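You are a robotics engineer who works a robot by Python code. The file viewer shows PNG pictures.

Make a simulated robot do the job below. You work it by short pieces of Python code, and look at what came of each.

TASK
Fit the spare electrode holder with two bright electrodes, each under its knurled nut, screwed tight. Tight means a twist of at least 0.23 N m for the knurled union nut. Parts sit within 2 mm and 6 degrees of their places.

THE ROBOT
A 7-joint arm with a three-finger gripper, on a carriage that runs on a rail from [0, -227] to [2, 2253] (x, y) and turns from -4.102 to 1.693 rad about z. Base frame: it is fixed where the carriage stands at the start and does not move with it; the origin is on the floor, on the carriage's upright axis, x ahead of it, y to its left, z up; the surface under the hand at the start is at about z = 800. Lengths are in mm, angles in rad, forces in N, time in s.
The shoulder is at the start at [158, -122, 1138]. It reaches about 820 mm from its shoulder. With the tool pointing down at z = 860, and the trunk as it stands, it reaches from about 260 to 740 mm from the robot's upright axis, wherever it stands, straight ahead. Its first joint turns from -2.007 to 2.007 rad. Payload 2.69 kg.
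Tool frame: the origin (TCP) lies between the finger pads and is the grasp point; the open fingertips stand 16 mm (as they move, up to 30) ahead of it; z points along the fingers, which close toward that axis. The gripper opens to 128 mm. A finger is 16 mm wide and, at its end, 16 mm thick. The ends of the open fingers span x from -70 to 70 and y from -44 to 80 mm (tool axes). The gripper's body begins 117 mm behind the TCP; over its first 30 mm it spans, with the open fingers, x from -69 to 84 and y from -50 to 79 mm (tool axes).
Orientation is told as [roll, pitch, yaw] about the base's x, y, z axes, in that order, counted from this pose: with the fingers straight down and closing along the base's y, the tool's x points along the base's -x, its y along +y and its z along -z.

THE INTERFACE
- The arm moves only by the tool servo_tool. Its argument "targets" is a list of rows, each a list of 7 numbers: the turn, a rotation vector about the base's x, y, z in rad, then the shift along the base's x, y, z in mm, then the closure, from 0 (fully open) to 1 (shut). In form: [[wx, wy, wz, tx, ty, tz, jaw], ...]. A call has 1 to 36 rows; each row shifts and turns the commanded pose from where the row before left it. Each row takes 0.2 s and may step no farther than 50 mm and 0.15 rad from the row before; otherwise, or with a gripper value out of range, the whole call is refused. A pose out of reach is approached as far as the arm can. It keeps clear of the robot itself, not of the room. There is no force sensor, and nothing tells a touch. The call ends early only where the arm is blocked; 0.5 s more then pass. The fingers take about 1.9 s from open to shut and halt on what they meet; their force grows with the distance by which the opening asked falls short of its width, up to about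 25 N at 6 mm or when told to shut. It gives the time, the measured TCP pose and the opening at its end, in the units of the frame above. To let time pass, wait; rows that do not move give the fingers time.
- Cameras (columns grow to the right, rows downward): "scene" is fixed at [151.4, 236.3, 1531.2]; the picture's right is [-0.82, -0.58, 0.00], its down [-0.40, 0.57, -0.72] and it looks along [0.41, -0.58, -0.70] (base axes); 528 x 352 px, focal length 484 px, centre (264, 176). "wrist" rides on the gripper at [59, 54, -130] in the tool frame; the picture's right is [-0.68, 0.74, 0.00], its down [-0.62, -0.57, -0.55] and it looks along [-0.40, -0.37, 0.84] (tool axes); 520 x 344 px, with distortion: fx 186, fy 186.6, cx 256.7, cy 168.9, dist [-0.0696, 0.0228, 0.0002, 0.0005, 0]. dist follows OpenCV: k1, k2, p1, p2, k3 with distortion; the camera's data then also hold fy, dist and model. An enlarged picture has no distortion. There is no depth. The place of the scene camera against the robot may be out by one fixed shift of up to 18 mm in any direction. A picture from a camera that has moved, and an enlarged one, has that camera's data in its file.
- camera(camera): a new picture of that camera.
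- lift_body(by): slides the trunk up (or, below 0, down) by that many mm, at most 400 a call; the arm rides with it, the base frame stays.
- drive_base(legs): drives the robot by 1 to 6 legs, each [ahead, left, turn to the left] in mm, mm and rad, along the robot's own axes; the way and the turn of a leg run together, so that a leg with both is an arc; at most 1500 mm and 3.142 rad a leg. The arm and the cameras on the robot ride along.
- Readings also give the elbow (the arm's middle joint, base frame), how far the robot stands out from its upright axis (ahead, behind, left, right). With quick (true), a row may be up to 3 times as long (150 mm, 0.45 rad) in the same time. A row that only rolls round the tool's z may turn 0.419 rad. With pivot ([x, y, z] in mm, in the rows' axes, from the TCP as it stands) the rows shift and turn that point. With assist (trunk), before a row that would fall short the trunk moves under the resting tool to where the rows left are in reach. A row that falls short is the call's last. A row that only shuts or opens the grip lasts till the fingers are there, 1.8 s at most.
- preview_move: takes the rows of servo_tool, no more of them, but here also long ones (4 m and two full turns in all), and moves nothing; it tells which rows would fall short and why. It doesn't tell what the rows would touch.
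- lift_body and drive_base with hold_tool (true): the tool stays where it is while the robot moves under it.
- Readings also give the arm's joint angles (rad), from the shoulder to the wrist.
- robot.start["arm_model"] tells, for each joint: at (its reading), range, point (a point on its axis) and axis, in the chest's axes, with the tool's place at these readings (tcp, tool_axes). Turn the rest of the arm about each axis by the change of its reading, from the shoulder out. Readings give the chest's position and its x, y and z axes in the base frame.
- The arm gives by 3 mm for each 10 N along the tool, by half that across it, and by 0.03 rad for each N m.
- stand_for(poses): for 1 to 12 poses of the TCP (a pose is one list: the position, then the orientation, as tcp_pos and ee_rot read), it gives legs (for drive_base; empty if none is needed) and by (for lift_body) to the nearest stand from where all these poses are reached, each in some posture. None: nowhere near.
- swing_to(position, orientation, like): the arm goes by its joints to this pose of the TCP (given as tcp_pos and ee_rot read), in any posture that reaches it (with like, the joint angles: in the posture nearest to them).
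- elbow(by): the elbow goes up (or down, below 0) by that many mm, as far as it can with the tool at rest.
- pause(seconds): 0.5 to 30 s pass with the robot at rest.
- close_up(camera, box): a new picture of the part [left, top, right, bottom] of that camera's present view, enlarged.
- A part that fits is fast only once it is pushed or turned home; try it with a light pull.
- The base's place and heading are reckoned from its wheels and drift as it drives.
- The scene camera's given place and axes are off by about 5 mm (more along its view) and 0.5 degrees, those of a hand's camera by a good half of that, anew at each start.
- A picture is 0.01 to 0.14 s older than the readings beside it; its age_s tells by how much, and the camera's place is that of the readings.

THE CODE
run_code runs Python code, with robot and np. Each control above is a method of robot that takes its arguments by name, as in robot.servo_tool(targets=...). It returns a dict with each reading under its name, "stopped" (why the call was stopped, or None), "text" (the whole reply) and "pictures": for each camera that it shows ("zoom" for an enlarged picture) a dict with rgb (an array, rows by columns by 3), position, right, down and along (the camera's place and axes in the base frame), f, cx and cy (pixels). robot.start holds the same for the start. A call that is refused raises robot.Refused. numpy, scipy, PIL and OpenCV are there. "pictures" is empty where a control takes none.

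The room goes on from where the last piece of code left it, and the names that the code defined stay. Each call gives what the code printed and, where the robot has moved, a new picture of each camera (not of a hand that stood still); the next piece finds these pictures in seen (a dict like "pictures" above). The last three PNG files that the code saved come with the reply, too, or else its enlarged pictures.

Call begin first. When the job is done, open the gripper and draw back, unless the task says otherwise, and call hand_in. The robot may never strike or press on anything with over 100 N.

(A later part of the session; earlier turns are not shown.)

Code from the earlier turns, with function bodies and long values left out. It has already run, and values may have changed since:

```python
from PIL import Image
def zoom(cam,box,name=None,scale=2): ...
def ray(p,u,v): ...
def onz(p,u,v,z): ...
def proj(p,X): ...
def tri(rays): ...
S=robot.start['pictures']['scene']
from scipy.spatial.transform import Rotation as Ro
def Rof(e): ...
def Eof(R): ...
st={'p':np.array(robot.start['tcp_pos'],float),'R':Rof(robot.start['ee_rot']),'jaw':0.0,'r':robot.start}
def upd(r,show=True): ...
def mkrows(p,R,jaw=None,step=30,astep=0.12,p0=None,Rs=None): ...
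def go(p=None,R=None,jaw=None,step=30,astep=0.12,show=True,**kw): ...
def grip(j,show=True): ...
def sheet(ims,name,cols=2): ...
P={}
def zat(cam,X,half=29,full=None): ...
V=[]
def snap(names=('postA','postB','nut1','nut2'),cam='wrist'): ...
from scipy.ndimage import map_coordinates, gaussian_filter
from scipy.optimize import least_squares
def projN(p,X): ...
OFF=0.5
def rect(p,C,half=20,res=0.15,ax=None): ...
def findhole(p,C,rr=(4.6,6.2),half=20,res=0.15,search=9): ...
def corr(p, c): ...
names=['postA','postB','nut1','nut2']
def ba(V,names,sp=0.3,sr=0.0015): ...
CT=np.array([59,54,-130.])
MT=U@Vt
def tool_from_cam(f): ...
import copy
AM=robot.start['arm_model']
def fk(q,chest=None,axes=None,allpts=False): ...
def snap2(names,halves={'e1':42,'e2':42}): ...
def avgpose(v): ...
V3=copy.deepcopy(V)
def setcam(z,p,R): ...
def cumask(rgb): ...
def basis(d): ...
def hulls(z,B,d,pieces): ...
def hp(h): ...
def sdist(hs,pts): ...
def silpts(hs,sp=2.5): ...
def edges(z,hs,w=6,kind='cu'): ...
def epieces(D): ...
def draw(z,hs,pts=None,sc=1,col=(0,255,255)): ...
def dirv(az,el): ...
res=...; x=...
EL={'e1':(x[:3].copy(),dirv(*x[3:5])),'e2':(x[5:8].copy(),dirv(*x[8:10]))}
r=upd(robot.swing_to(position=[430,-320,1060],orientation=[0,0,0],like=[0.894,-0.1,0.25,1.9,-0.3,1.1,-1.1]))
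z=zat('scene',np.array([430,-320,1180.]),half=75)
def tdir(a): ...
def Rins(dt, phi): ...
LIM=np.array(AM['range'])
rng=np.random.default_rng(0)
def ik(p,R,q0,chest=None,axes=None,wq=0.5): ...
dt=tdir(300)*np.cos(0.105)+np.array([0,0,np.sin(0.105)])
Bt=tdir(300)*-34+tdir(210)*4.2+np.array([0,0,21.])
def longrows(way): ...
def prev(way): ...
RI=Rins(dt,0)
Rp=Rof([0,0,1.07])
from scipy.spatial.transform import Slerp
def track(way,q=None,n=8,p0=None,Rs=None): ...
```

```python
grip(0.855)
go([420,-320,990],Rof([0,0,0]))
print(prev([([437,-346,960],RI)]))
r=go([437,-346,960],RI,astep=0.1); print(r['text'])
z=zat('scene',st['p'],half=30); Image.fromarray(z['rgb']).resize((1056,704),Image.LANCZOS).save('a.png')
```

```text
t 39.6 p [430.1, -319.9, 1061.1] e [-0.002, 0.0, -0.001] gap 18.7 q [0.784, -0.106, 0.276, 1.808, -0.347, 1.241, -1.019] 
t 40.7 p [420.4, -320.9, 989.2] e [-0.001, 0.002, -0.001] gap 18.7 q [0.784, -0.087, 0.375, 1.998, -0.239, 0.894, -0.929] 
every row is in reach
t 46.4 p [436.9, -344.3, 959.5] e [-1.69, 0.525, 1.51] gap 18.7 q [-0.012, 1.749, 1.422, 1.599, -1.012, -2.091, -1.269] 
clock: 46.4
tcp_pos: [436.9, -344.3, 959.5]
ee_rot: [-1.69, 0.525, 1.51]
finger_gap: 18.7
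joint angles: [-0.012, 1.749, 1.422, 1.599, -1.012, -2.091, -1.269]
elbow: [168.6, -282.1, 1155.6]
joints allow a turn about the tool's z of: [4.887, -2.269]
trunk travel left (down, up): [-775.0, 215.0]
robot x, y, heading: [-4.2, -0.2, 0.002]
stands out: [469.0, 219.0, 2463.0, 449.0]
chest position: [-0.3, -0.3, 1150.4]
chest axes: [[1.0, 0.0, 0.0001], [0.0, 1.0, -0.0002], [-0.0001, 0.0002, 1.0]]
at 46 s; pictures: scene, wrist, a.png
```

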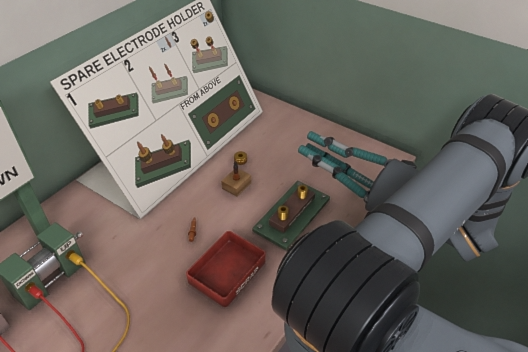

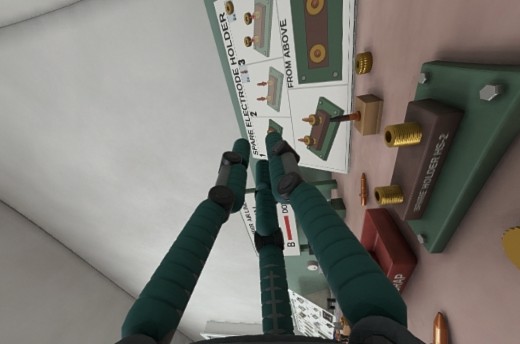

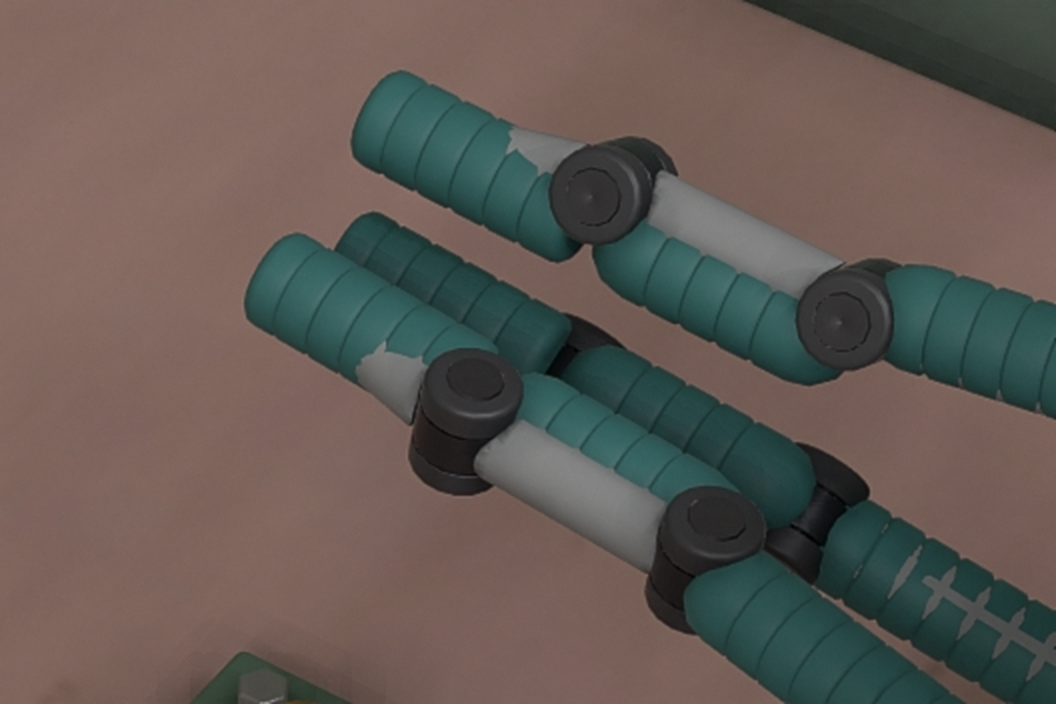

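```python
def cur():
    full=robot.camera(camera='wrist')['pictures']['wrist']
    p,R=avgpose({'full':full,'p':st['p'],'R':st['R']}); return full,p,R
def wz(X,half=29,c=None):
    full,p,R=cur() if c is None else c
    f=setcam(full,p,R); z=zat('wrist',X,half=half,full=f)
    return None if z is None else setcam(z,p,R)
c=cur(); print(c[1],st['p'])
ims=[]
for n in ('postA','postB'):
    z=wz(P[n],c=c); X,r,sc,im=findhole(z,P[n],search=6,half=22,res=0.2); print(n,X-P[n],r,sc); ims.append(im)
SZ={}
for n in ('postA','postB','nut2','e2'): SZ[n]=zat('scene',P[n] if n!='e2' else EL['e2'][0]+30*EL['e2'][1],full=S)
for n in ('postA','postB','nut2'):
    X,r,sc,im=findhole(SZ[n],P[n],search=22,half=32,res=0.29); print(n,X-P[n],r,sc); ims.append(im); SZ[n]['uv']=projN(SZ[n],X)
sheet(ims,'a.png',5)
FT={'c':c,'w':wz(c[1]+c[2]@[0,0,15],c=c),'s':zat('scene',c[1]+c[2]@[0,0,10],full=S),'gap':st['r']['finger_gap']}
Image.fromarray(FT['w']['rgb']).resize((1040,688),Image.LANCZOS).save('b.png')
```

```text
[ 436.835 -345.453  958.752] [ 436.9 -344.3  959.5]
postA [-4.946 -2.737  0.   ] 5.105879244635604 0.3
postB [-4.685 -4.112  0.   ] 5.071126935718181 0.3
postA [10.423 -5.595  0.   ] 5.156430833847508 0.2987856130833657
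postB [10.864 -5.162  0.   ] 5.147464680293492 0.3
nut2 [11.043 -7.584  0.   ] 5.470859619182833 0.3
at 46 s; pictures: a.png, b.png
```

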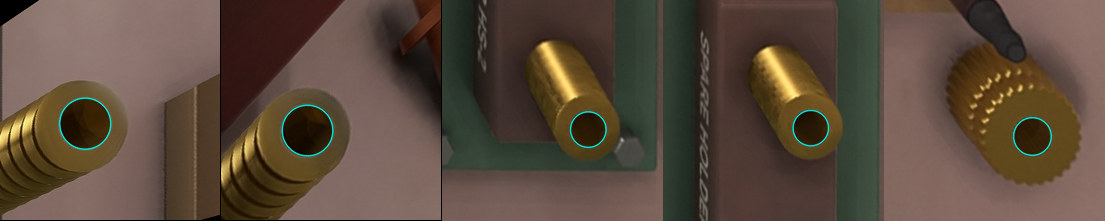

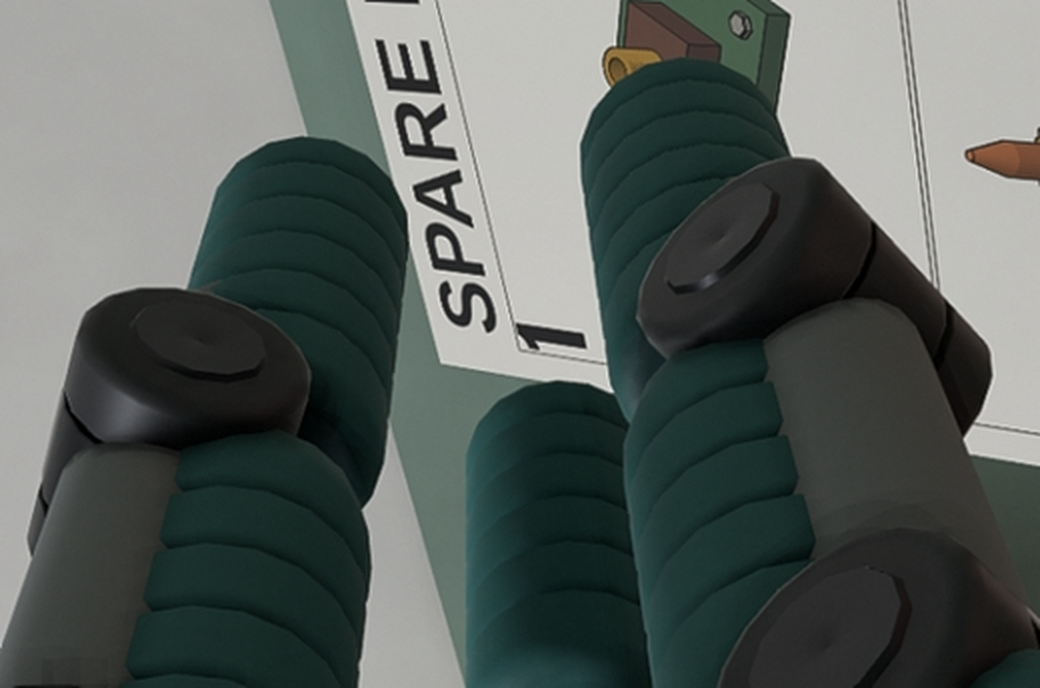

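```python
def addview():
    v=snap2(('postA','postB','nut2')); p,R=avgpose(v)
    for n in list(v['z']):
        z=setcam(v['z'][n],p,R); X,r,sc,im=findhole(z,P[n]-[0,0,2],search=7,half=22,res=0.2); print('  ',n,X-P[n],round(r,2),round(sc,2))
        if sc>0.22 and 4.9<r<5.7 and n!='nut2': v['obs'][n]=(projN(z,X),r,sc)
    V.append(v); return v
addview()
for p in ([437,-280,960],[437,-280,925],[437,-346,925],[437,-346,1000]):
    r=go(p,RI); addview()
def runba():
    global V3
    V3=copy.deepcopy(V)
    for v in V3:
        p,R=avgpose(v)
        for z in v['z'].values():
            z['position']=p+R@CT; z['right'],z['down'],z['along']=(R@MT).T
    return ba(V3,names,sp=0.6,sr=0.0012)
o4=runba()
```

```text
postA [-1.17  -0.672 -2.   ] 5.23 0.3
   postB [-0.929 -0.384 -2.   ] 5.2 0.3
   nut2 [-1.018 -1.452 -2.   ] 5.46 0.29
t 47.5 p [437.3, -280.6, 960.2] e [-1.69, 0.526, 1.509] gap 18.7 q [-0.173, 1.923, 1.393, 1.805, -1.066, -2.047, -1.466] 
   postA [ 0.727 -0.396 -2.   ] 5.32 0.3
   postB [ 0.587  0.526 -2.   ] 5.29 0.3
   nut2 [ 2.934 -0.802 -2.   ] 5.56 0.29
t 48.3 p [436.1, -279.5, 924.0] e [-1.694, 0.511, 1.508] gap 18.7 q [-0.131, 1.89, 1.518, 1.702, -1.079, -2.047, -1.478] 
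   postA [-0.334  0.371 -2.   ] 5.24 0.3
   postB [ 0.016  1.059 -2.   ] 5.2 0.3
   nut2 [-0.552  0.092 -2.   ] 5.46 0.3
t 49.4 p [436.7, -346.3, 925.2] e [-1.687, 0.527, 1.516] gap 18.7 q [0.035, 1.705, 1.532, 1.504, -1.023, -2.087, -1.286] 
   postA [-2.065 -0.803 -2.   ] 5.15 0.3
   postB [-2.476 -1.365 -2.   ] 5.03 0.3
   nut2 [-2.849 -1.503 -2.   ] 5.36 0.29
t 50.4 p [437.9, -346.3, 999.5] e [-1.693, 0.52, 1.51] gap 18.7 q [-0.035, 1.768, 1.29, 1.702, -0.998, -2.101, -1.223] 
   postA [-0.411 -1.126 -2.   ] 5.24 0.3
   postB [-0.511 -1.102 -2.   ] 5.21 0.3
   nut2 [ 0.398 -1.125 -2.   ] 5.52 0.28
cost 20.00139923757428 98
cam [ 2.476 -0.433  0.649] [-2.8   -1.366 -1.108] [1.024 1.1   1.255] [0.293 0.294 0.512]
postA [ 461.608 -342.044  850.09 ] [0.235 0.232 0.372]
postB [ 461.639 -273.997  850.112] [0.214 0.179 0.376]
nut1 [ 373.813 -309.36   815.967] [0.317 0.238 0.488]
nut2 [ 643.039 -375.117  815.969] [0.68  0.44  0.496]
[[ 0.242  0.2    0.34   0.393 -0.434 -0.343]
 [ 0.265 -0.14   0.433  0.542  0.033  0.234]
 [ 0.217  0.033 -0.     0.182 -0.586 -0.447]
 [-0.244  0.366 -0.13   0.356  0.324  0.158]
 [-0.119  0.591 -0.276 -0.248  0.197  0.352]
 [-0.121  0.739 -0.837  0.388  0.177  0.058]
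 [ 0.381  0.148 -0.203 -0.146 -0.685 -0.435]
 [-0.045 -0.031  0.242  0.219 -0.213 -0.229]
 [ 0.059 -0.245 -0.028 -0.181 -0.052  0.078]
 [ 0.006 -0.074  0.882 -0.081 -0.128 -0.028]
 [-0.287  0.656 -0.21   0.347  0.28   0.163]
 [-0.675 -1.365  0.111 -0.983  1.251 -0.973]
 [ 0.326 -0.179 -0.199 -0.615 -0.078  0.286]
 [ 0.4   -0.31  -0.456 -0.05  -0.629  0.177]
 [-0.468  0.06  -0.317 -0.239  0.233  0.293]
 [ 0.145  0.057  0.352  0.604  0.143  0.141]
 [ 0.033  0.289 -0.608 -0.163 -0.434 -0.107]
 [ 0.226 -0.623  0.236 -0.415 -0.018  0.339]
 [-0.266 -0.314  0.714 -0.155  0.869  0.004]]
at 50 s; pictures: scene, wrist, 190_zoom.png, 191_zoom.png, 192_zoom.png
```

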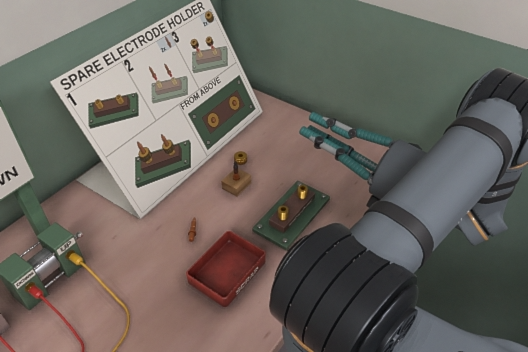

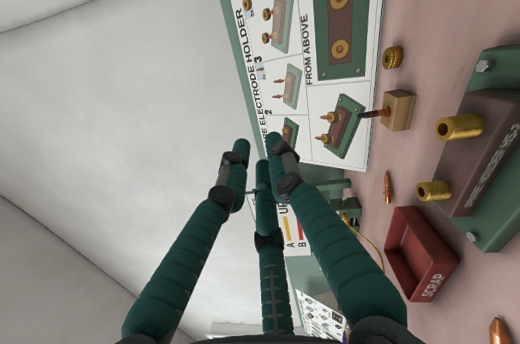

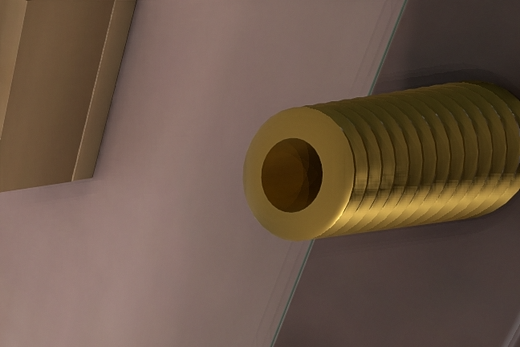

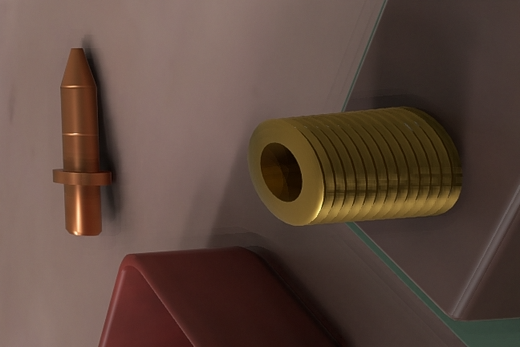

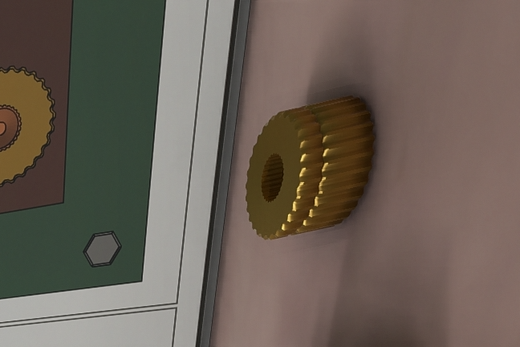

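```python
cc=o4.x[:6]; CT2=CT+MT@cc[3:]; MT2=MT@Ro.from_rotvec(cc[:3]).as_matrix(); print(CT2)
for k,n in enumerate(names): P[n]=o4.x[6+3*k:9+3*k].copy()
for v,e in zip(V3,o4.x[18:].reshape(-1,6)): v['c']={n:corr(z,cc+e) for n,z in v['z'].items()}
ZS={'e1':[V3[i]['c']['e1'] for i in (8,9,10,11)],'e2':[V3[i]['c']['e2'] for i in (10,11,12)]}
x[2]-=1.6;x[7]-=1.6
for w in (6,3,2.5):
    E={n:[edges(z,hulls(z,x[5*k:5*k+3],dirv(*x[5*k+3:5*k+5]),epieces(x[10:])),w)[0] for z in ZS[n]] for k,n in enumerate(('e1','e2'))}
    o=least_squares(res,x,loss='soft_l1',f_scale=0.4,x_scale='jac'); x=o.x
print(x,np.std(o.fun))
ED=x[10:].copy(); EL={'e1':(x[:3].copy(),dirv(*x[3:5])),'e2':(x[5:8].copy(),dirv(*x[8:10]))}
print(prev([([420,-320,1000],Rof([0,0,0])),([400,-200,950],Rof([0,0,1.07])),([379,-147,832],Rof([0,0,1.07]))]))
```

```text
[  62.183   53.124 -130.175]
[ 361.    -117.321  810.037   -1.027   -0.106  576.844 -138.126  809.888
   -0.935   -0.108    4.794    7.813   16.913   20.967   48.884   61.897
    1.509    4.817] 0.34362961754850957
every row is in reach
at 50 s; pictures: scene, wrist
```

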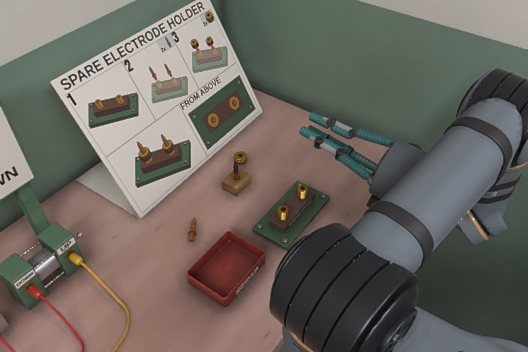

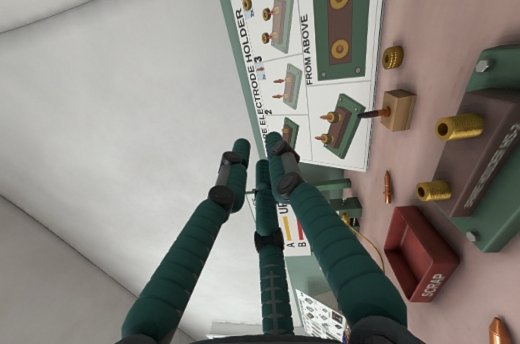

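```python
r=go([420,-320,1000],Rof([0,0,0]),astep=0.1)
SZ['nut1']=zat('scene',P['nut1'],full=S); SZ['e1']=zat('scene',EL['e1'][0]+30*EL['e1'][1],full=S)
X,r_,sc,im=findhole(SZ['nut1'],P['nut1'],search=22,half=32,res=0.29); SZ['nut1']['uv']=projN(SZ['nut1'],X); print(X-P['nut1'],r_,sc)
def sres(c,E=None):
    out=[c[:3]/0.009,c[3:]/12]+[(projN(corr(SZ[n],c),P[n])-SZ[n]['uv'])/0.7 for n in names]
    if E: out+=[sdist(hulls(corr(SZ[n],c),*EL[n],epieces(ED)),E[n])/5 for n in E]
    return np.concatenate(out)
cs=least_squares(sres,np.zeros(6),x_scale='jac').x; print(cs,sres(cs))
E={n:edges(SZ[n],hulls(corr(SZ[n],cs),*EL[n],epieces(ED)),5)[0] for n in EL}
cs=least_squares(sres,cs,x_scale='jac',args=(E,)).x; print(cs,sres(cs))
SC=corr(S,cs)
def sz(X,half=29):
    return corr(zat('scene',X,half=half,full=SC),cs)
# fingertip overlay
def fpieces(zt): return [[(zt-30,8),(zt-3,8),(zt-0.9,7.1),(zt,5)]]
def fh(z,p,R,rho,zt): return [hulls(z,p+R@(tdir(a)*rho),R[:,2],fpieces(zt))[0] for a in (90,-30,210)]
_,p,R=FT['c']; zw=setcam(FT['w'],p,R); zs=corr(FT['s'],cs)
sheet([draw(zw,fh(zw,p,R,8+FT['gap']/2,30),sc=1.8),draw(zs,fh(zs,p,R,8+FT['gap']/2,30),sc=1.8)]+[draw(corr(SZ[n],cs),hulls(corr(SZ[n],cs),*EL[n],epieces(ED)),sc=1.8) for n in EL],'a.png')
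```

```text
t 56.3 p [420.9, -319.6, 998.8] e [-0.004, -0.001, -0.006] gap 18.7 q [0.956, -0.344, 0.351, 1.939, -0.267, 0.991, -0.867] 
[11.165 -5.762  0.   ] 5.497527725866988 0.29769055570150577
[-0.005 -0.005 -0.005  9.932  4.382 -6.714] [-0.501 -0.539 -0.523  0.828  0.365 -0.56  -0.116 -0.001  0.277 -0.129
 -0.008  0.109 -0.168  0.032]
[-0.004 -0.006 -0.005 11.098  4.608 -6.671] [-0.478 -0.674 -0.561  0.925  0.384 -0.556 -0.166  0.014 -0.089 -0.201
 -0.269  0.27   0.411 -0.034]
at 56 s; pictures: scene, wrist, a.png
```

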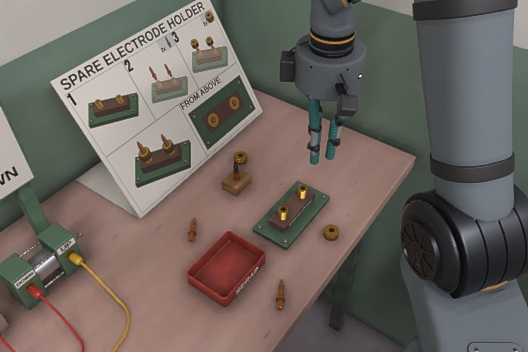

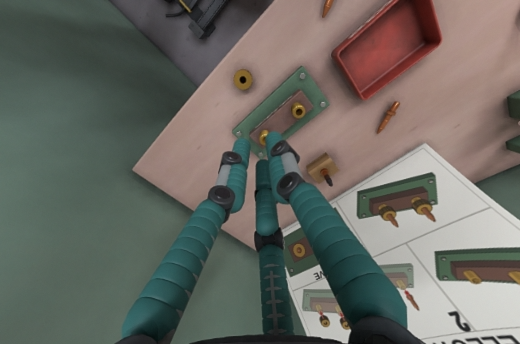

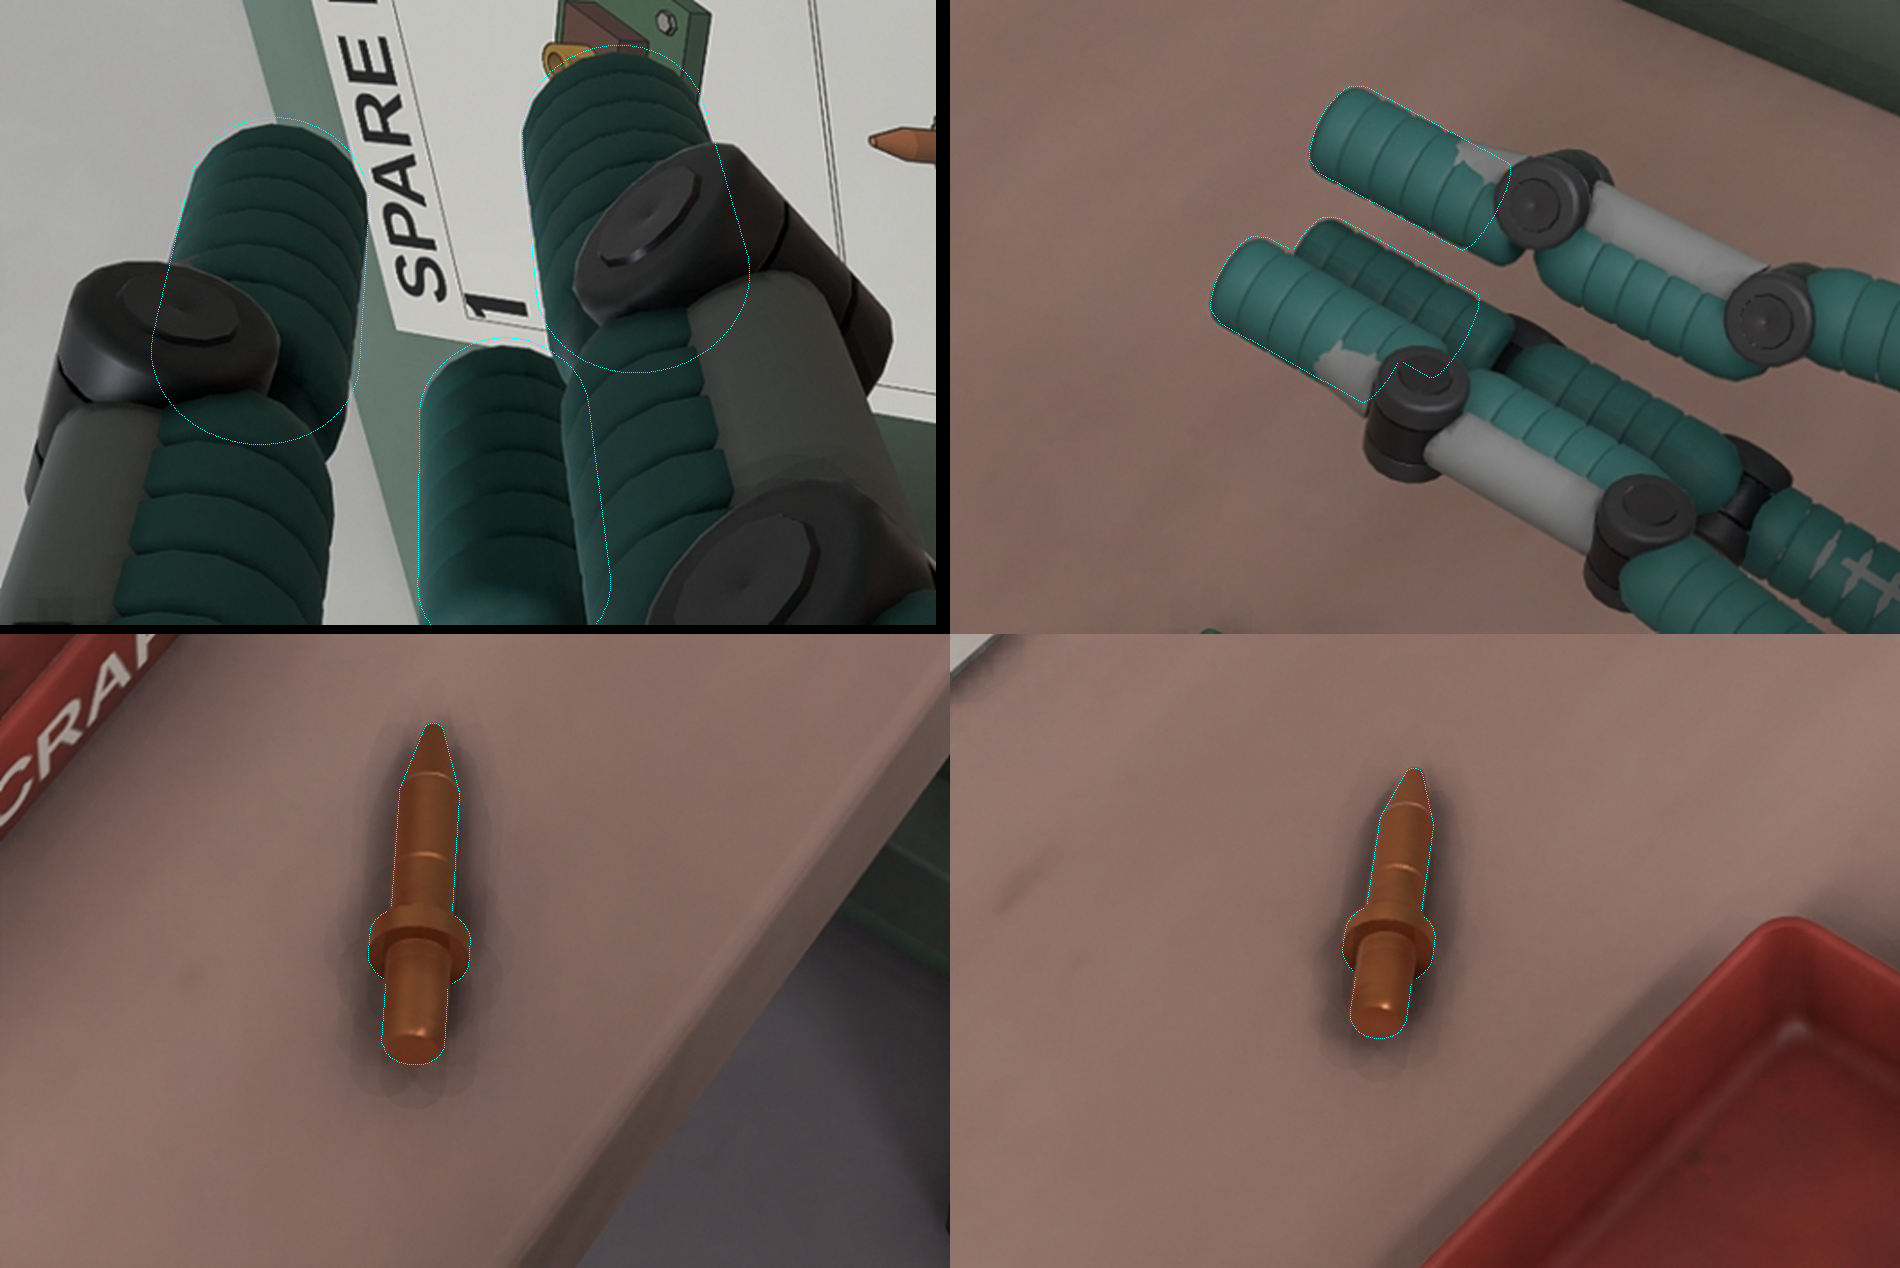

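```python
def jawfor(gap): return 1-gap/128.
def pickpose(n,s0=33.0):
    B,d=EL[n]; az=np.arctan2(d[1],d[0]); psi=az-np.pi+np.radians(305.5); R=Rof([0,0,psi])
    p=B+s0*d-R@(tdir(210)*5.2); p[2]=830.2; return p,R
pp,Rp=pickpose('e1'); print(pp,Eof(Rp))
grip(jawfor(34))
print(prev([(pp+[0,0,90],Rp),(pp,Rp)]))
go(pp+[0,0,90],Rp); go(pp+[0,0,20],Rp,step=15)
def fingermask(z,p,R,gap,pts,grow=1.0):
    # True where a picture point lies on or next to a finger
    rho=8+gap/2; hs=[]
    for a in (90,-30,210):
        hs+=hulls(z,p+R@(tdir(a)*rho),R[:,2],[[(-10,8+grow),(30,8+grow)]])
    return sdist(hs,pts)<0
def fitrod_shift(n,c=None,ws=(12,5,2.5)):
    c=cur() if c is None else c; B,d=EL[n]; z=wz(B+30*d,half=48,c=c); t=np.zeros(3)
    for w in ws:
        e,teal=edges(z,hulls(z,B+t,d,epieces(ED)),w); e=e[~teal]
        o=least_squares(lambda t:sdist(hulls(z,B+t,d,epieces(ED)),e),t,loss='soft_l1',f_scale=0.4); t=o.x
    print('rod seen shifted by',t,'n',len(e),'mad',np.median(np.abs(o.fun)).round(2),'-> true tcp',c[1]-t)
    return c[1]-t,c[2],draw(z,hulls(z,B+t,d,epieces(ED)),e,sc=1.8)
pt,Rt,im=fitrod_shift('e1')
zs=sz(pt+[0,0,-25]); sheet([im,draw(zs,fh(zs,pt,Rt,8+st['r']['finger_gap']/2,29.6),sc=1.8)],'a.png')
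```

```text
[ 373.804 -148.509  830.2  ] [0.    0.    1.163]
t 56.9 p [420.4, -318.4, 999.5] e [-0.004, -0.001, -0.006] gap 33.8 q [0.956, -0.344, 0.351, 1.939, -0.267, 0.991, -0.867] 
every row is in reach
t 59.5 p [373.1, -150.0, 920.2] e [-0.001, -0.001, 1.166] gap 33.8 q [1.004, -0.932, 0.349, 2.51, -0.08, 0.326, -1.318] 
t 61.0 p [373.9, -147.0, 851.5] e [0.002, 0.0, 1.162] gap 33.8 q [1.264, -1.272, 0.674, 2.358, -0.021, 0.127, -1.196] 
rod seen shifted by [-0.588 -0.546  0.824] n 92 mad 0.24 -> true tcp [ 373.915 -147.31   850.715]
at 61 s; pictures: scene, wrist, a.png
```

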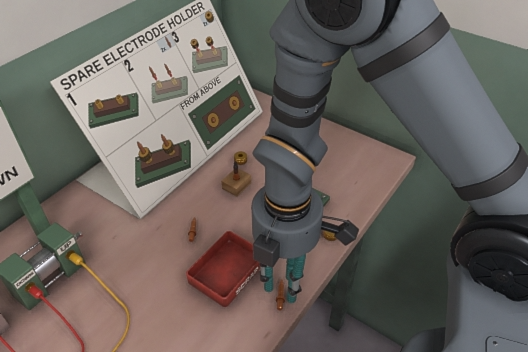

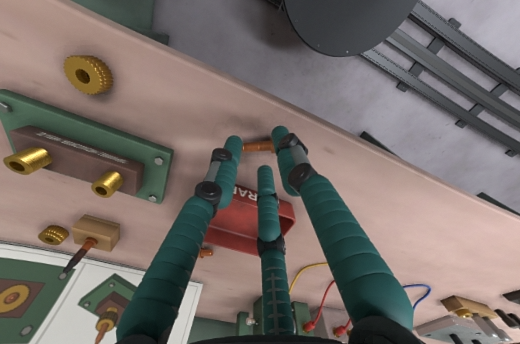

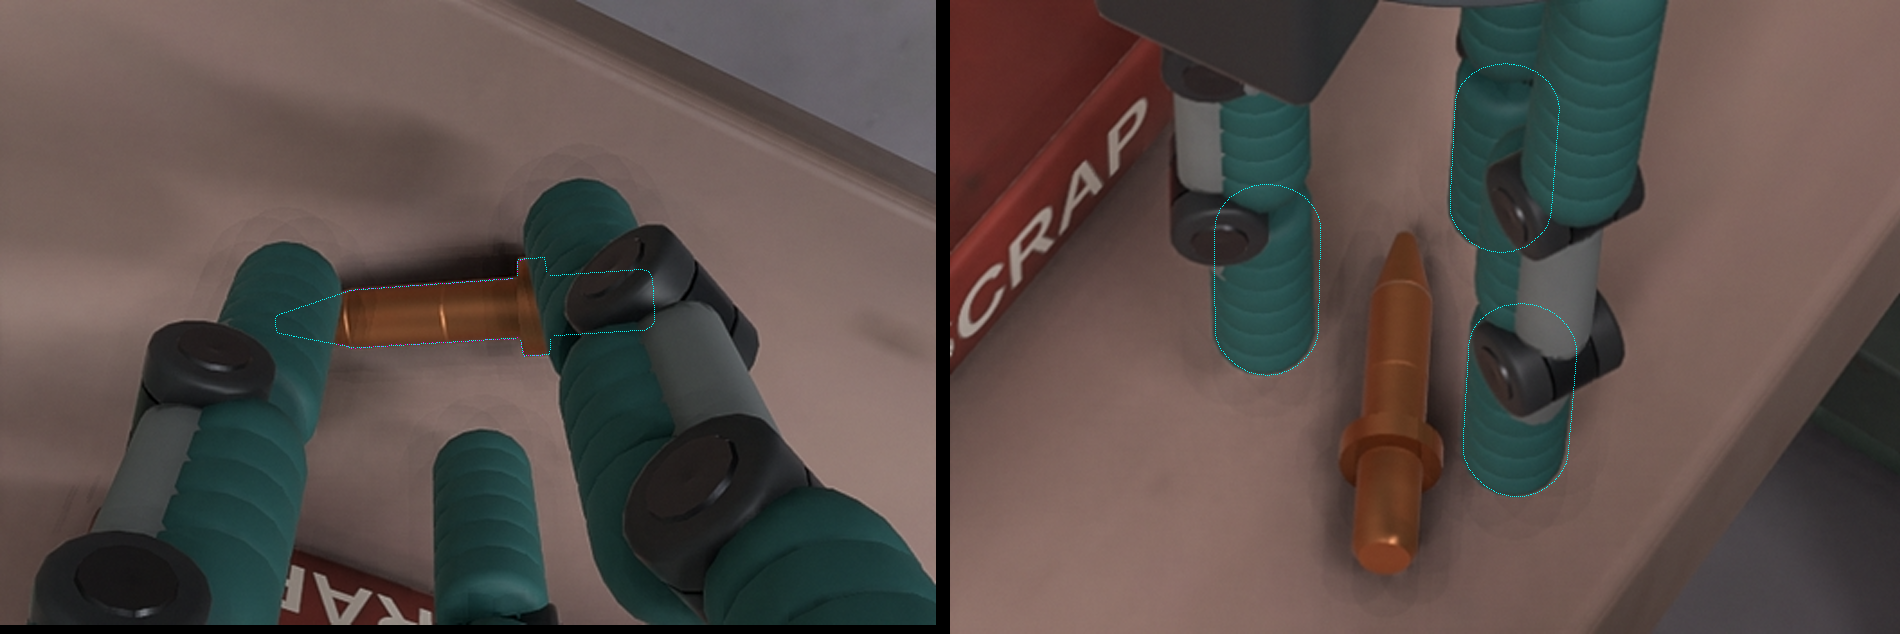

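```python
def shift(d,w=(0,0,0),n=None,show=True,**kw):
    d=np.array(d,float); w=np.array(w,float); n=n or int(max(1,np.ceil(np.linalg.norm(d)/8),np.ceil(np.linalg.norm(w)/0.05)))
    r=robot.servo_tool(targets=[[*map(float,w/n),*map(float,d/n),float(st['jaw'])]]*n,**kw); upd(r,show)
    if r['stopped']: print(r['text'])
    return r
shift(pp+[0,0,5]-pt)
pt,Rt,im=fitrod_shift('e1')
zs=sz(pt+[0,0,-25]); sheet([im,draw(zs,fh(zs,pt,Rt,8+st['r']['finger_gap']/2,29.6),sc=1.8)],'a.png'); print(pp,Eof(Rt))
```

```text
t 61.8 p [373.7, -147.6, 834.6] e [0.002, -0.002, 1.163] gap 33.8 q [1.274, -1.281, 0.7, 2.351, -0.01, 0.105, -1.199] 
rod seen shifted by [ 0.854 -0.061 -1.037] n 101 mad 0.22 -> true tcp [ 372.548 -148.381  835.89 ]
[ 373.804 -148.509  830.2  ] [ 0.002 -0.002  1.162]
at 62 s; pictures: scene, wrist, a.png
```

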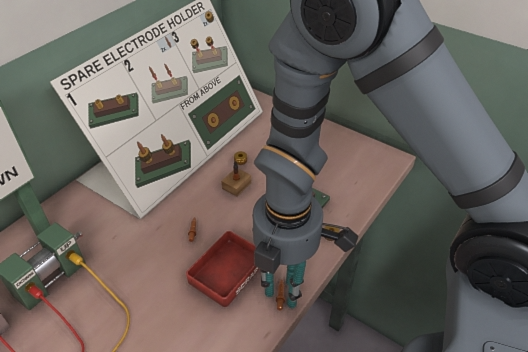

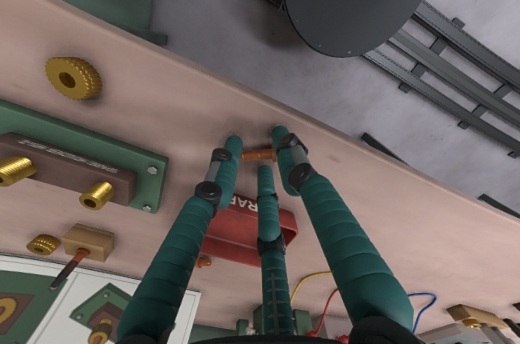

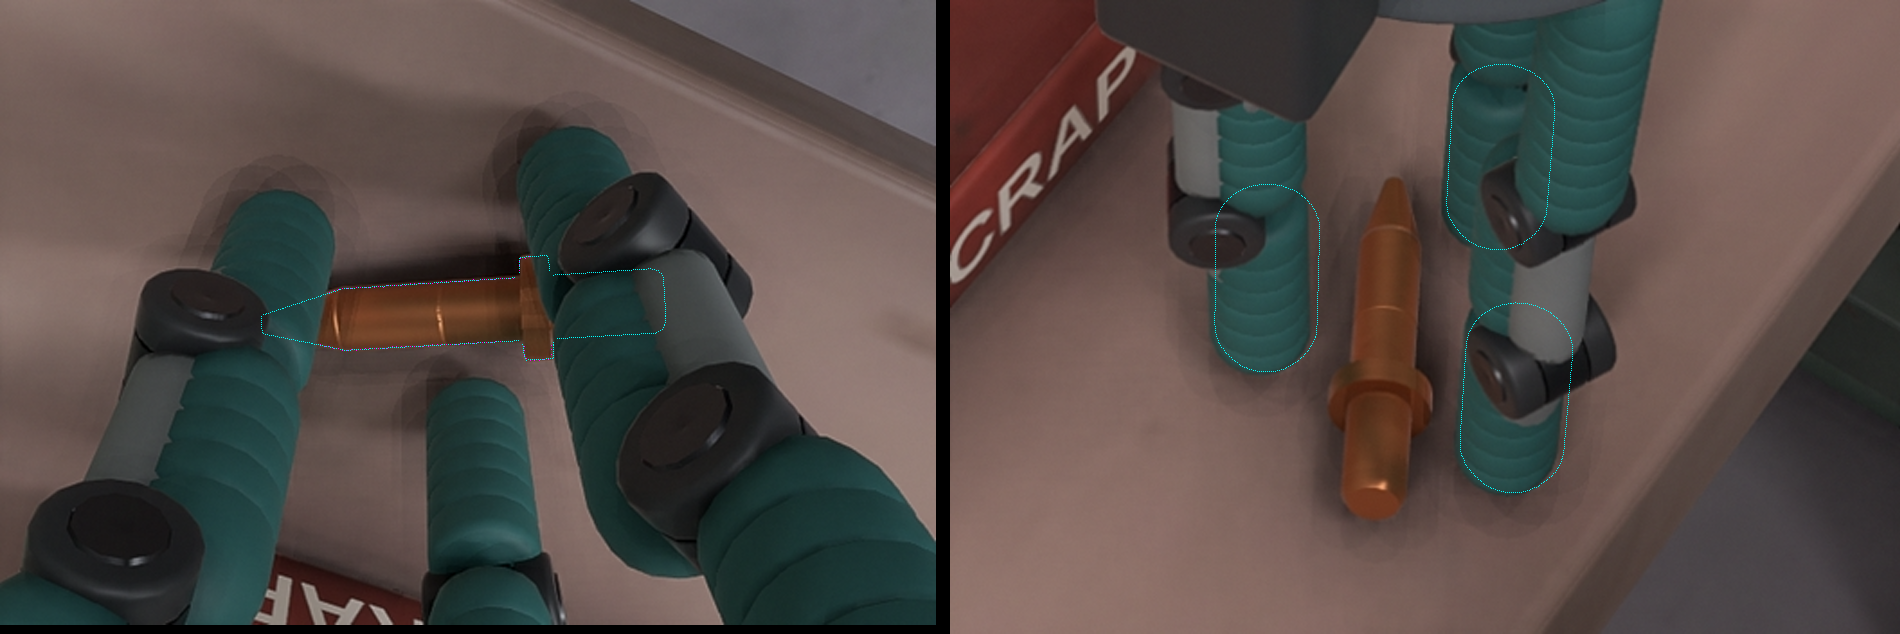

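```python
def fedges(z,p,R,rho,zt,w=5):
    hs=fh(z,p,R,rho,zt); pts,n=silpts(hs)
    # keep the front 16 mm only
    front=[hulls(z,p+R@(tdir(a)*rho),R[:,2],[[(zt-16,8)]+fpieces(zt)[0][1:]])[0] for a in (90,-30,210)]
    k=np.abs(sdist(front,pts))<0.3; pts,n=pts[k],n[k]
    f=gaussian_filter(z['rgb'].astype(float),(0.7,0.7,0)); H,Wd=f.shape[:2]
    t=np.arange(-w-2,w+2.01,0.25); Q=pts[:,None,:]+t[None,:,None]*n[:,None,:]-OFF
    c=np.stack([map_coordinates(f[...,k],[Q[...,1],Q[...,0]],order=1,mode='nearest') for k in range(3)],-1)
    s=-c[...,0]+0.4*c[...,1]; g=s[:,:-8]-s[:,8:]; tt=t[4:-4]; k=g.argmax(1); ar=np.arange(len(k))
    ins=c[ar,np.maximum(k-4,0)]; outs=c[ar,np.minimum(k+12,len(t)-1)]
    ok=(g[ar,k]>7)&(k>0)&(k<len(tt)-1)&(ins[:,1]>1.3*ins[:,0])&(outs[:,1]<1.15*outs[:,0])&(pts[:,0]>3)&(pts[:,1]>3)&(pts[:,0]<Wd-3)&(pts[:,1]<H-3)
    return (pts+tt[k][:,None]*n)[ok]
def fitfingers(z,p,R,gap):
    y=np.array([8+gap/2,29.5,0,0])
    for w in (6,3):
        e=fedges(z,p+R@[y[2],y[3],0],R,y[0],y[1],w)
        o=least_squares(lambda y:np.r_[sdist(fh(z,p+R@[y[2],y[3],0],R,y[0],y[1]),e)/3,y[2:]/0.15],y,loss='soft_l1',f_scale=0.5); y=o.x
    return y,len(e),np.median(np.abs(o.fun))*3
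_,p,R=FT['c']; print(FT['gap'],fitfingers(zw,p,R,FT['gap']))
c=cur(); z=wz(c[1]+c[2]@[0,0,22],half=36,c=c); print(st['r']['finger_gap'],fitfingers(z,c[1],c[2],st['r']['finger_gap']))
def locate(rod=None,holes=(),zt=29.3,scene=True,verbose=True):
    c=cur(); p0,R=c[1],c[2]; rho=8+st['r']['finger_gap']/2
    zs=sz(p0+R@[0,0,22]) if scene else None
    if rod is not None: B,d=rod; zr=wz(B+30*d,half=48,c=c)
    H=[]
    for X0 in holes:
        z=wz(X0,c=c)
        if z is None: continue
        X,r,sc,_=findhole(z,X0,search=6,half=16,res=0.2,rr=(4.9,5.9))
        if sc>0.24: H.append((z,X0,projN(z,X)))
    y=np.zeros(6)
    def pose(y): return p0+y[:3],Ro.from_rotvec(y[3:]).as_matrix()@R
    for w in (9,4,2.5):
        if scene: ef=fedges(zs,*pose(y),rho,zt,w)
        if rod is not None:
            zz=setcam(zr,*pose(y)); e,teal=edges(zz,hulls(zz,B,d,epieces(ED)),w); e=e[~teal]
        def res(y):
            out=[y[:3]/0.7,y[3:]/0.0012]
            if scene and len(ef): out.append(sdist(fh(zs,*pose(y),rho,zt),ef)/(0.6*np.sqrt(len(ef)/3)))
            if rod is not None and len(e): out.append(sdist(hulls(setcam(zr,*pose(y)),B,d,epieces(ED)),e)/(0.6*np.sqrt(len(e)/3)))
            for z,X0,uv in H: out.append((projN(setcam(z,*pose(y)),X0)-uv)/1.2)
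            return np.concatenate(out)
        y=least_squares(res,y,loss='soft_l1',f_scale=1.0,x_scale='jac').x
    p,R=pose(y); ims=[]
    if verbose: print('located',p,Eof(R),'corr',y[:3],y[3:]*1000,'holes',len(H),'ef',len(ef) if scene else 0)
    if rod is not None: zz=setcam(zr,p,R); ims.append(draw(zz,hulls(zz,B,d,epieces(ED)),e,sc=1.8))
    if scene: ims.append(draw(zs,fh(zs,p,R,rho,zt),ef,sc=1.8))
    return p,R,ims
pt,Rt,ims=locate(EL['e1'],[P['nut1'],P['postB']]); sheet(ims,'a.png'); print(pp)
```

```text
18.7 (array([17.32 , 28.511, -0.022, -0.017]), 133, np.float64(0.47098214880941214))
33.8 (array([24.826, 29.47 , -0.026, -0.092]), 187, np.float64(0.5026458133555991))
located [ 373.219 -147.943  834.746] [-0.001  0.003  1.161] corr [-0.183  0.499 -0.107] [-5.541 -0.424 -1.011] holes 2 ef 136
[ 373.804 -148.509  830.2  ]
at 62 s; pictures: a.png
```

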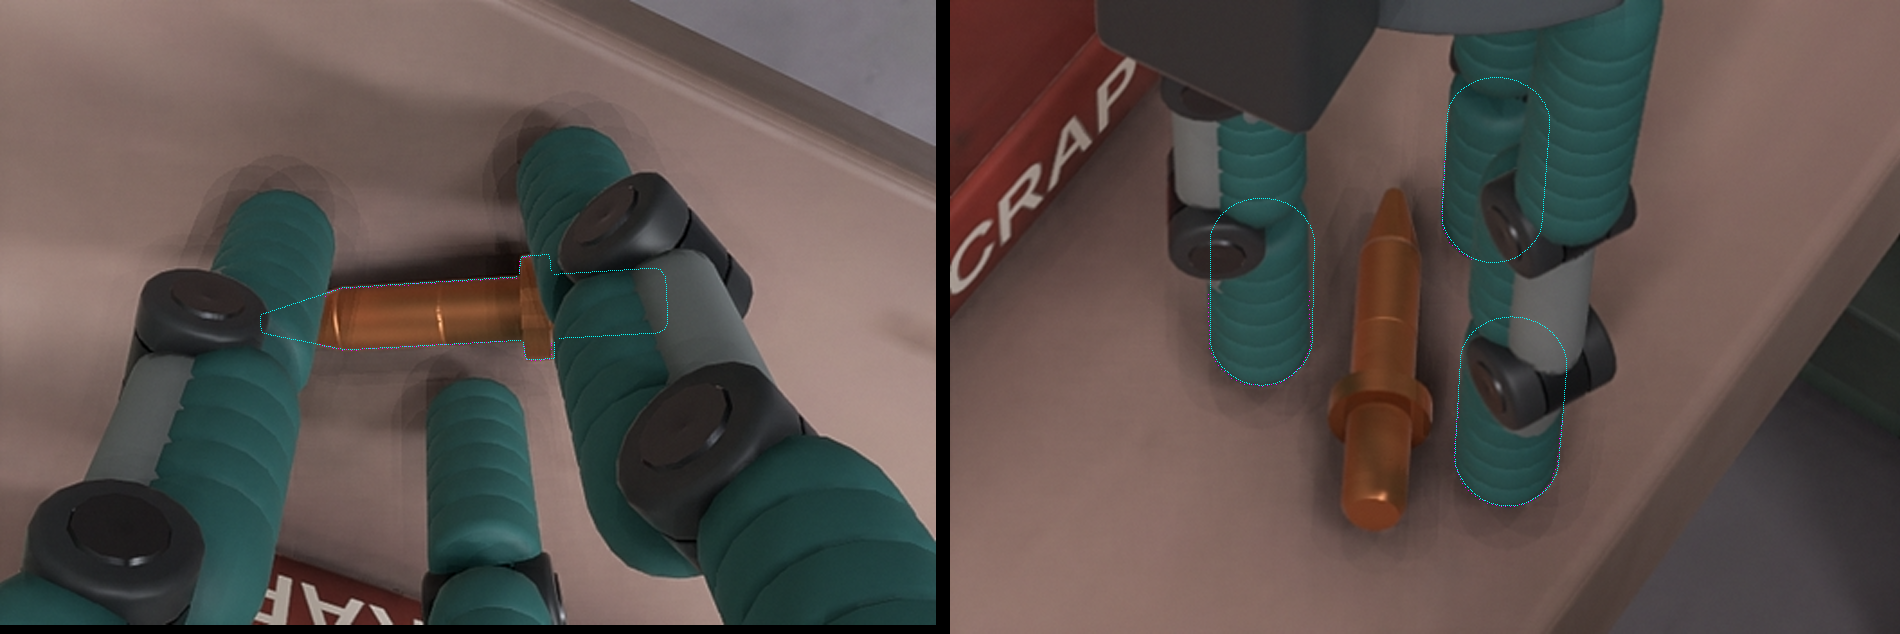

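```python
grip(jawfor(27))
pp[2]=829.4
shift(pp-pt,n=2)
pt,Rt,ims=locate(EL['e1'],[P['postB']],zt=29.1); print(pp); sheet(ims,'a.png')
```

```text
t 62.3 p [373.5, -147.7, 834.6] e [0.001, -0.002, 1.16] gap 26.8 q [1.274, -1.281, 0.7, 2.353, -0.012, 0.105, -1.197] 
t 63.1 p [373.4, -148.9, 831.0] e [-0.001, -0.002, 1.16] gap 26.8 q [1.257, -1.253, 0.681, 2.363, -0.014, 0.112, -1.208] 
located [ 373.606 -149.511  829.873] [-0.001 -0.001  1.161] corr [ 0.187 -0.232 -0.455] [-1.637 -0.769 -0.205] holes 1 ef 126
[ 373.804 -148.509  829.4  ]
at 63 s; pictures: scene, wrist, a.png
```

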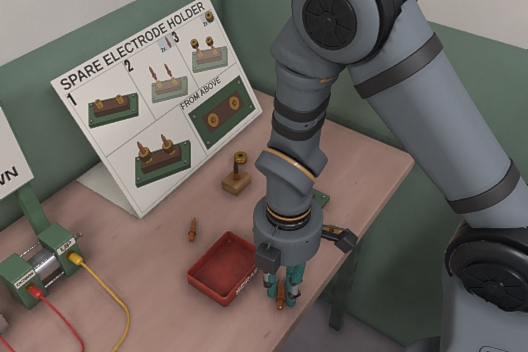

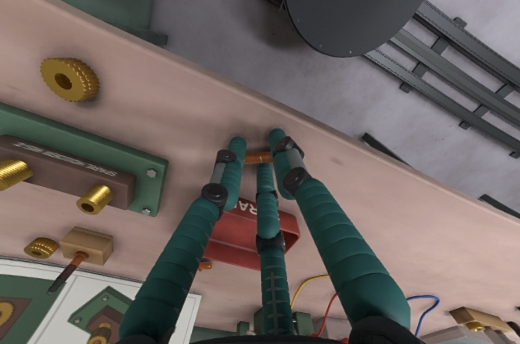

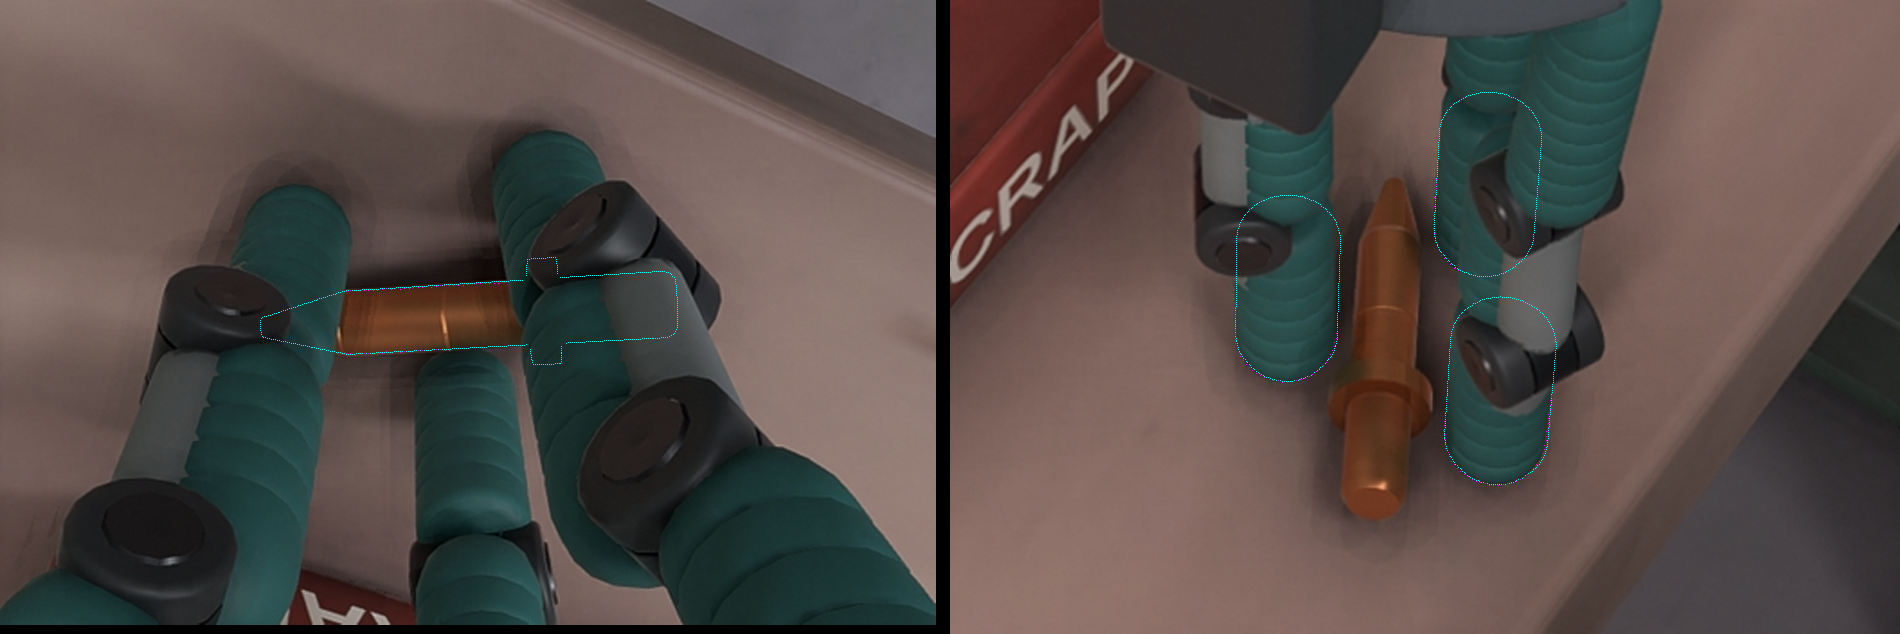

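```python
shift([0.1,0.8,-0.6],n=1)
pt,Rt,ims=locate(EL['e1'],[P['postB']],zt=29.1)
for g in (23,19.5,15.5): grip(jawfor(g))
a=sz(pt+[0,0,-22])
shift([0,0,15],n=3)
b=sz(pt+[0,0,-7]); c=cur(); zz=wz(c[1]+c[2]@[0,0,22],half=40,c=c)
sheet([a['rgb'],b['rgb'],zz['rgb']],'a.png',3)
```

```text
t 63.6 p [374.9, -147.1, 829.9] e [-0.001, -0.002, 1.16] gap 26.8 q [1.253, -1.257, 0.682, 2.363, -0.016, 0.112, -1.201] 
located [ 373.808 -148.199  829.936] [ 0.    -0.     1.162] corr [-0.426 -0.249 -0.414] [-0.676 -0.142  0.468] holes 1 ef 127
t 64.3 p [375.1, -146.9, 829.8] e [-0.001, -0.002, 1.165] gap 22.8 q [1.251, -1.257, 0.682, 2.363, -0.016, 0.112, -1.199] 
t 64.9 p [373.4, -148.1, 830.3] e [0.002, 0.001, 1.161] gap 20.1 q [1.255, -1.257, 0.682, 2.365, -0.017, 0.108, -1.199] 
t 65.7 p [375.0, -147.8, 829.8] e [0.0, 0.001, 1.161] gap 19.6 q [1.251, -1.255, 0.682, 2.363, -0.021, 0.11, -1.194] 
t 66.7 p [373.1, -147.5, 844.7] e [0.002, 0.0, 1.166] gap 19.6 q [1.243, -1.244, 0.625, 2.377, -0.037, 0.162, -1.208]
at 67 s; pictures: scene, wrist, a.png
```

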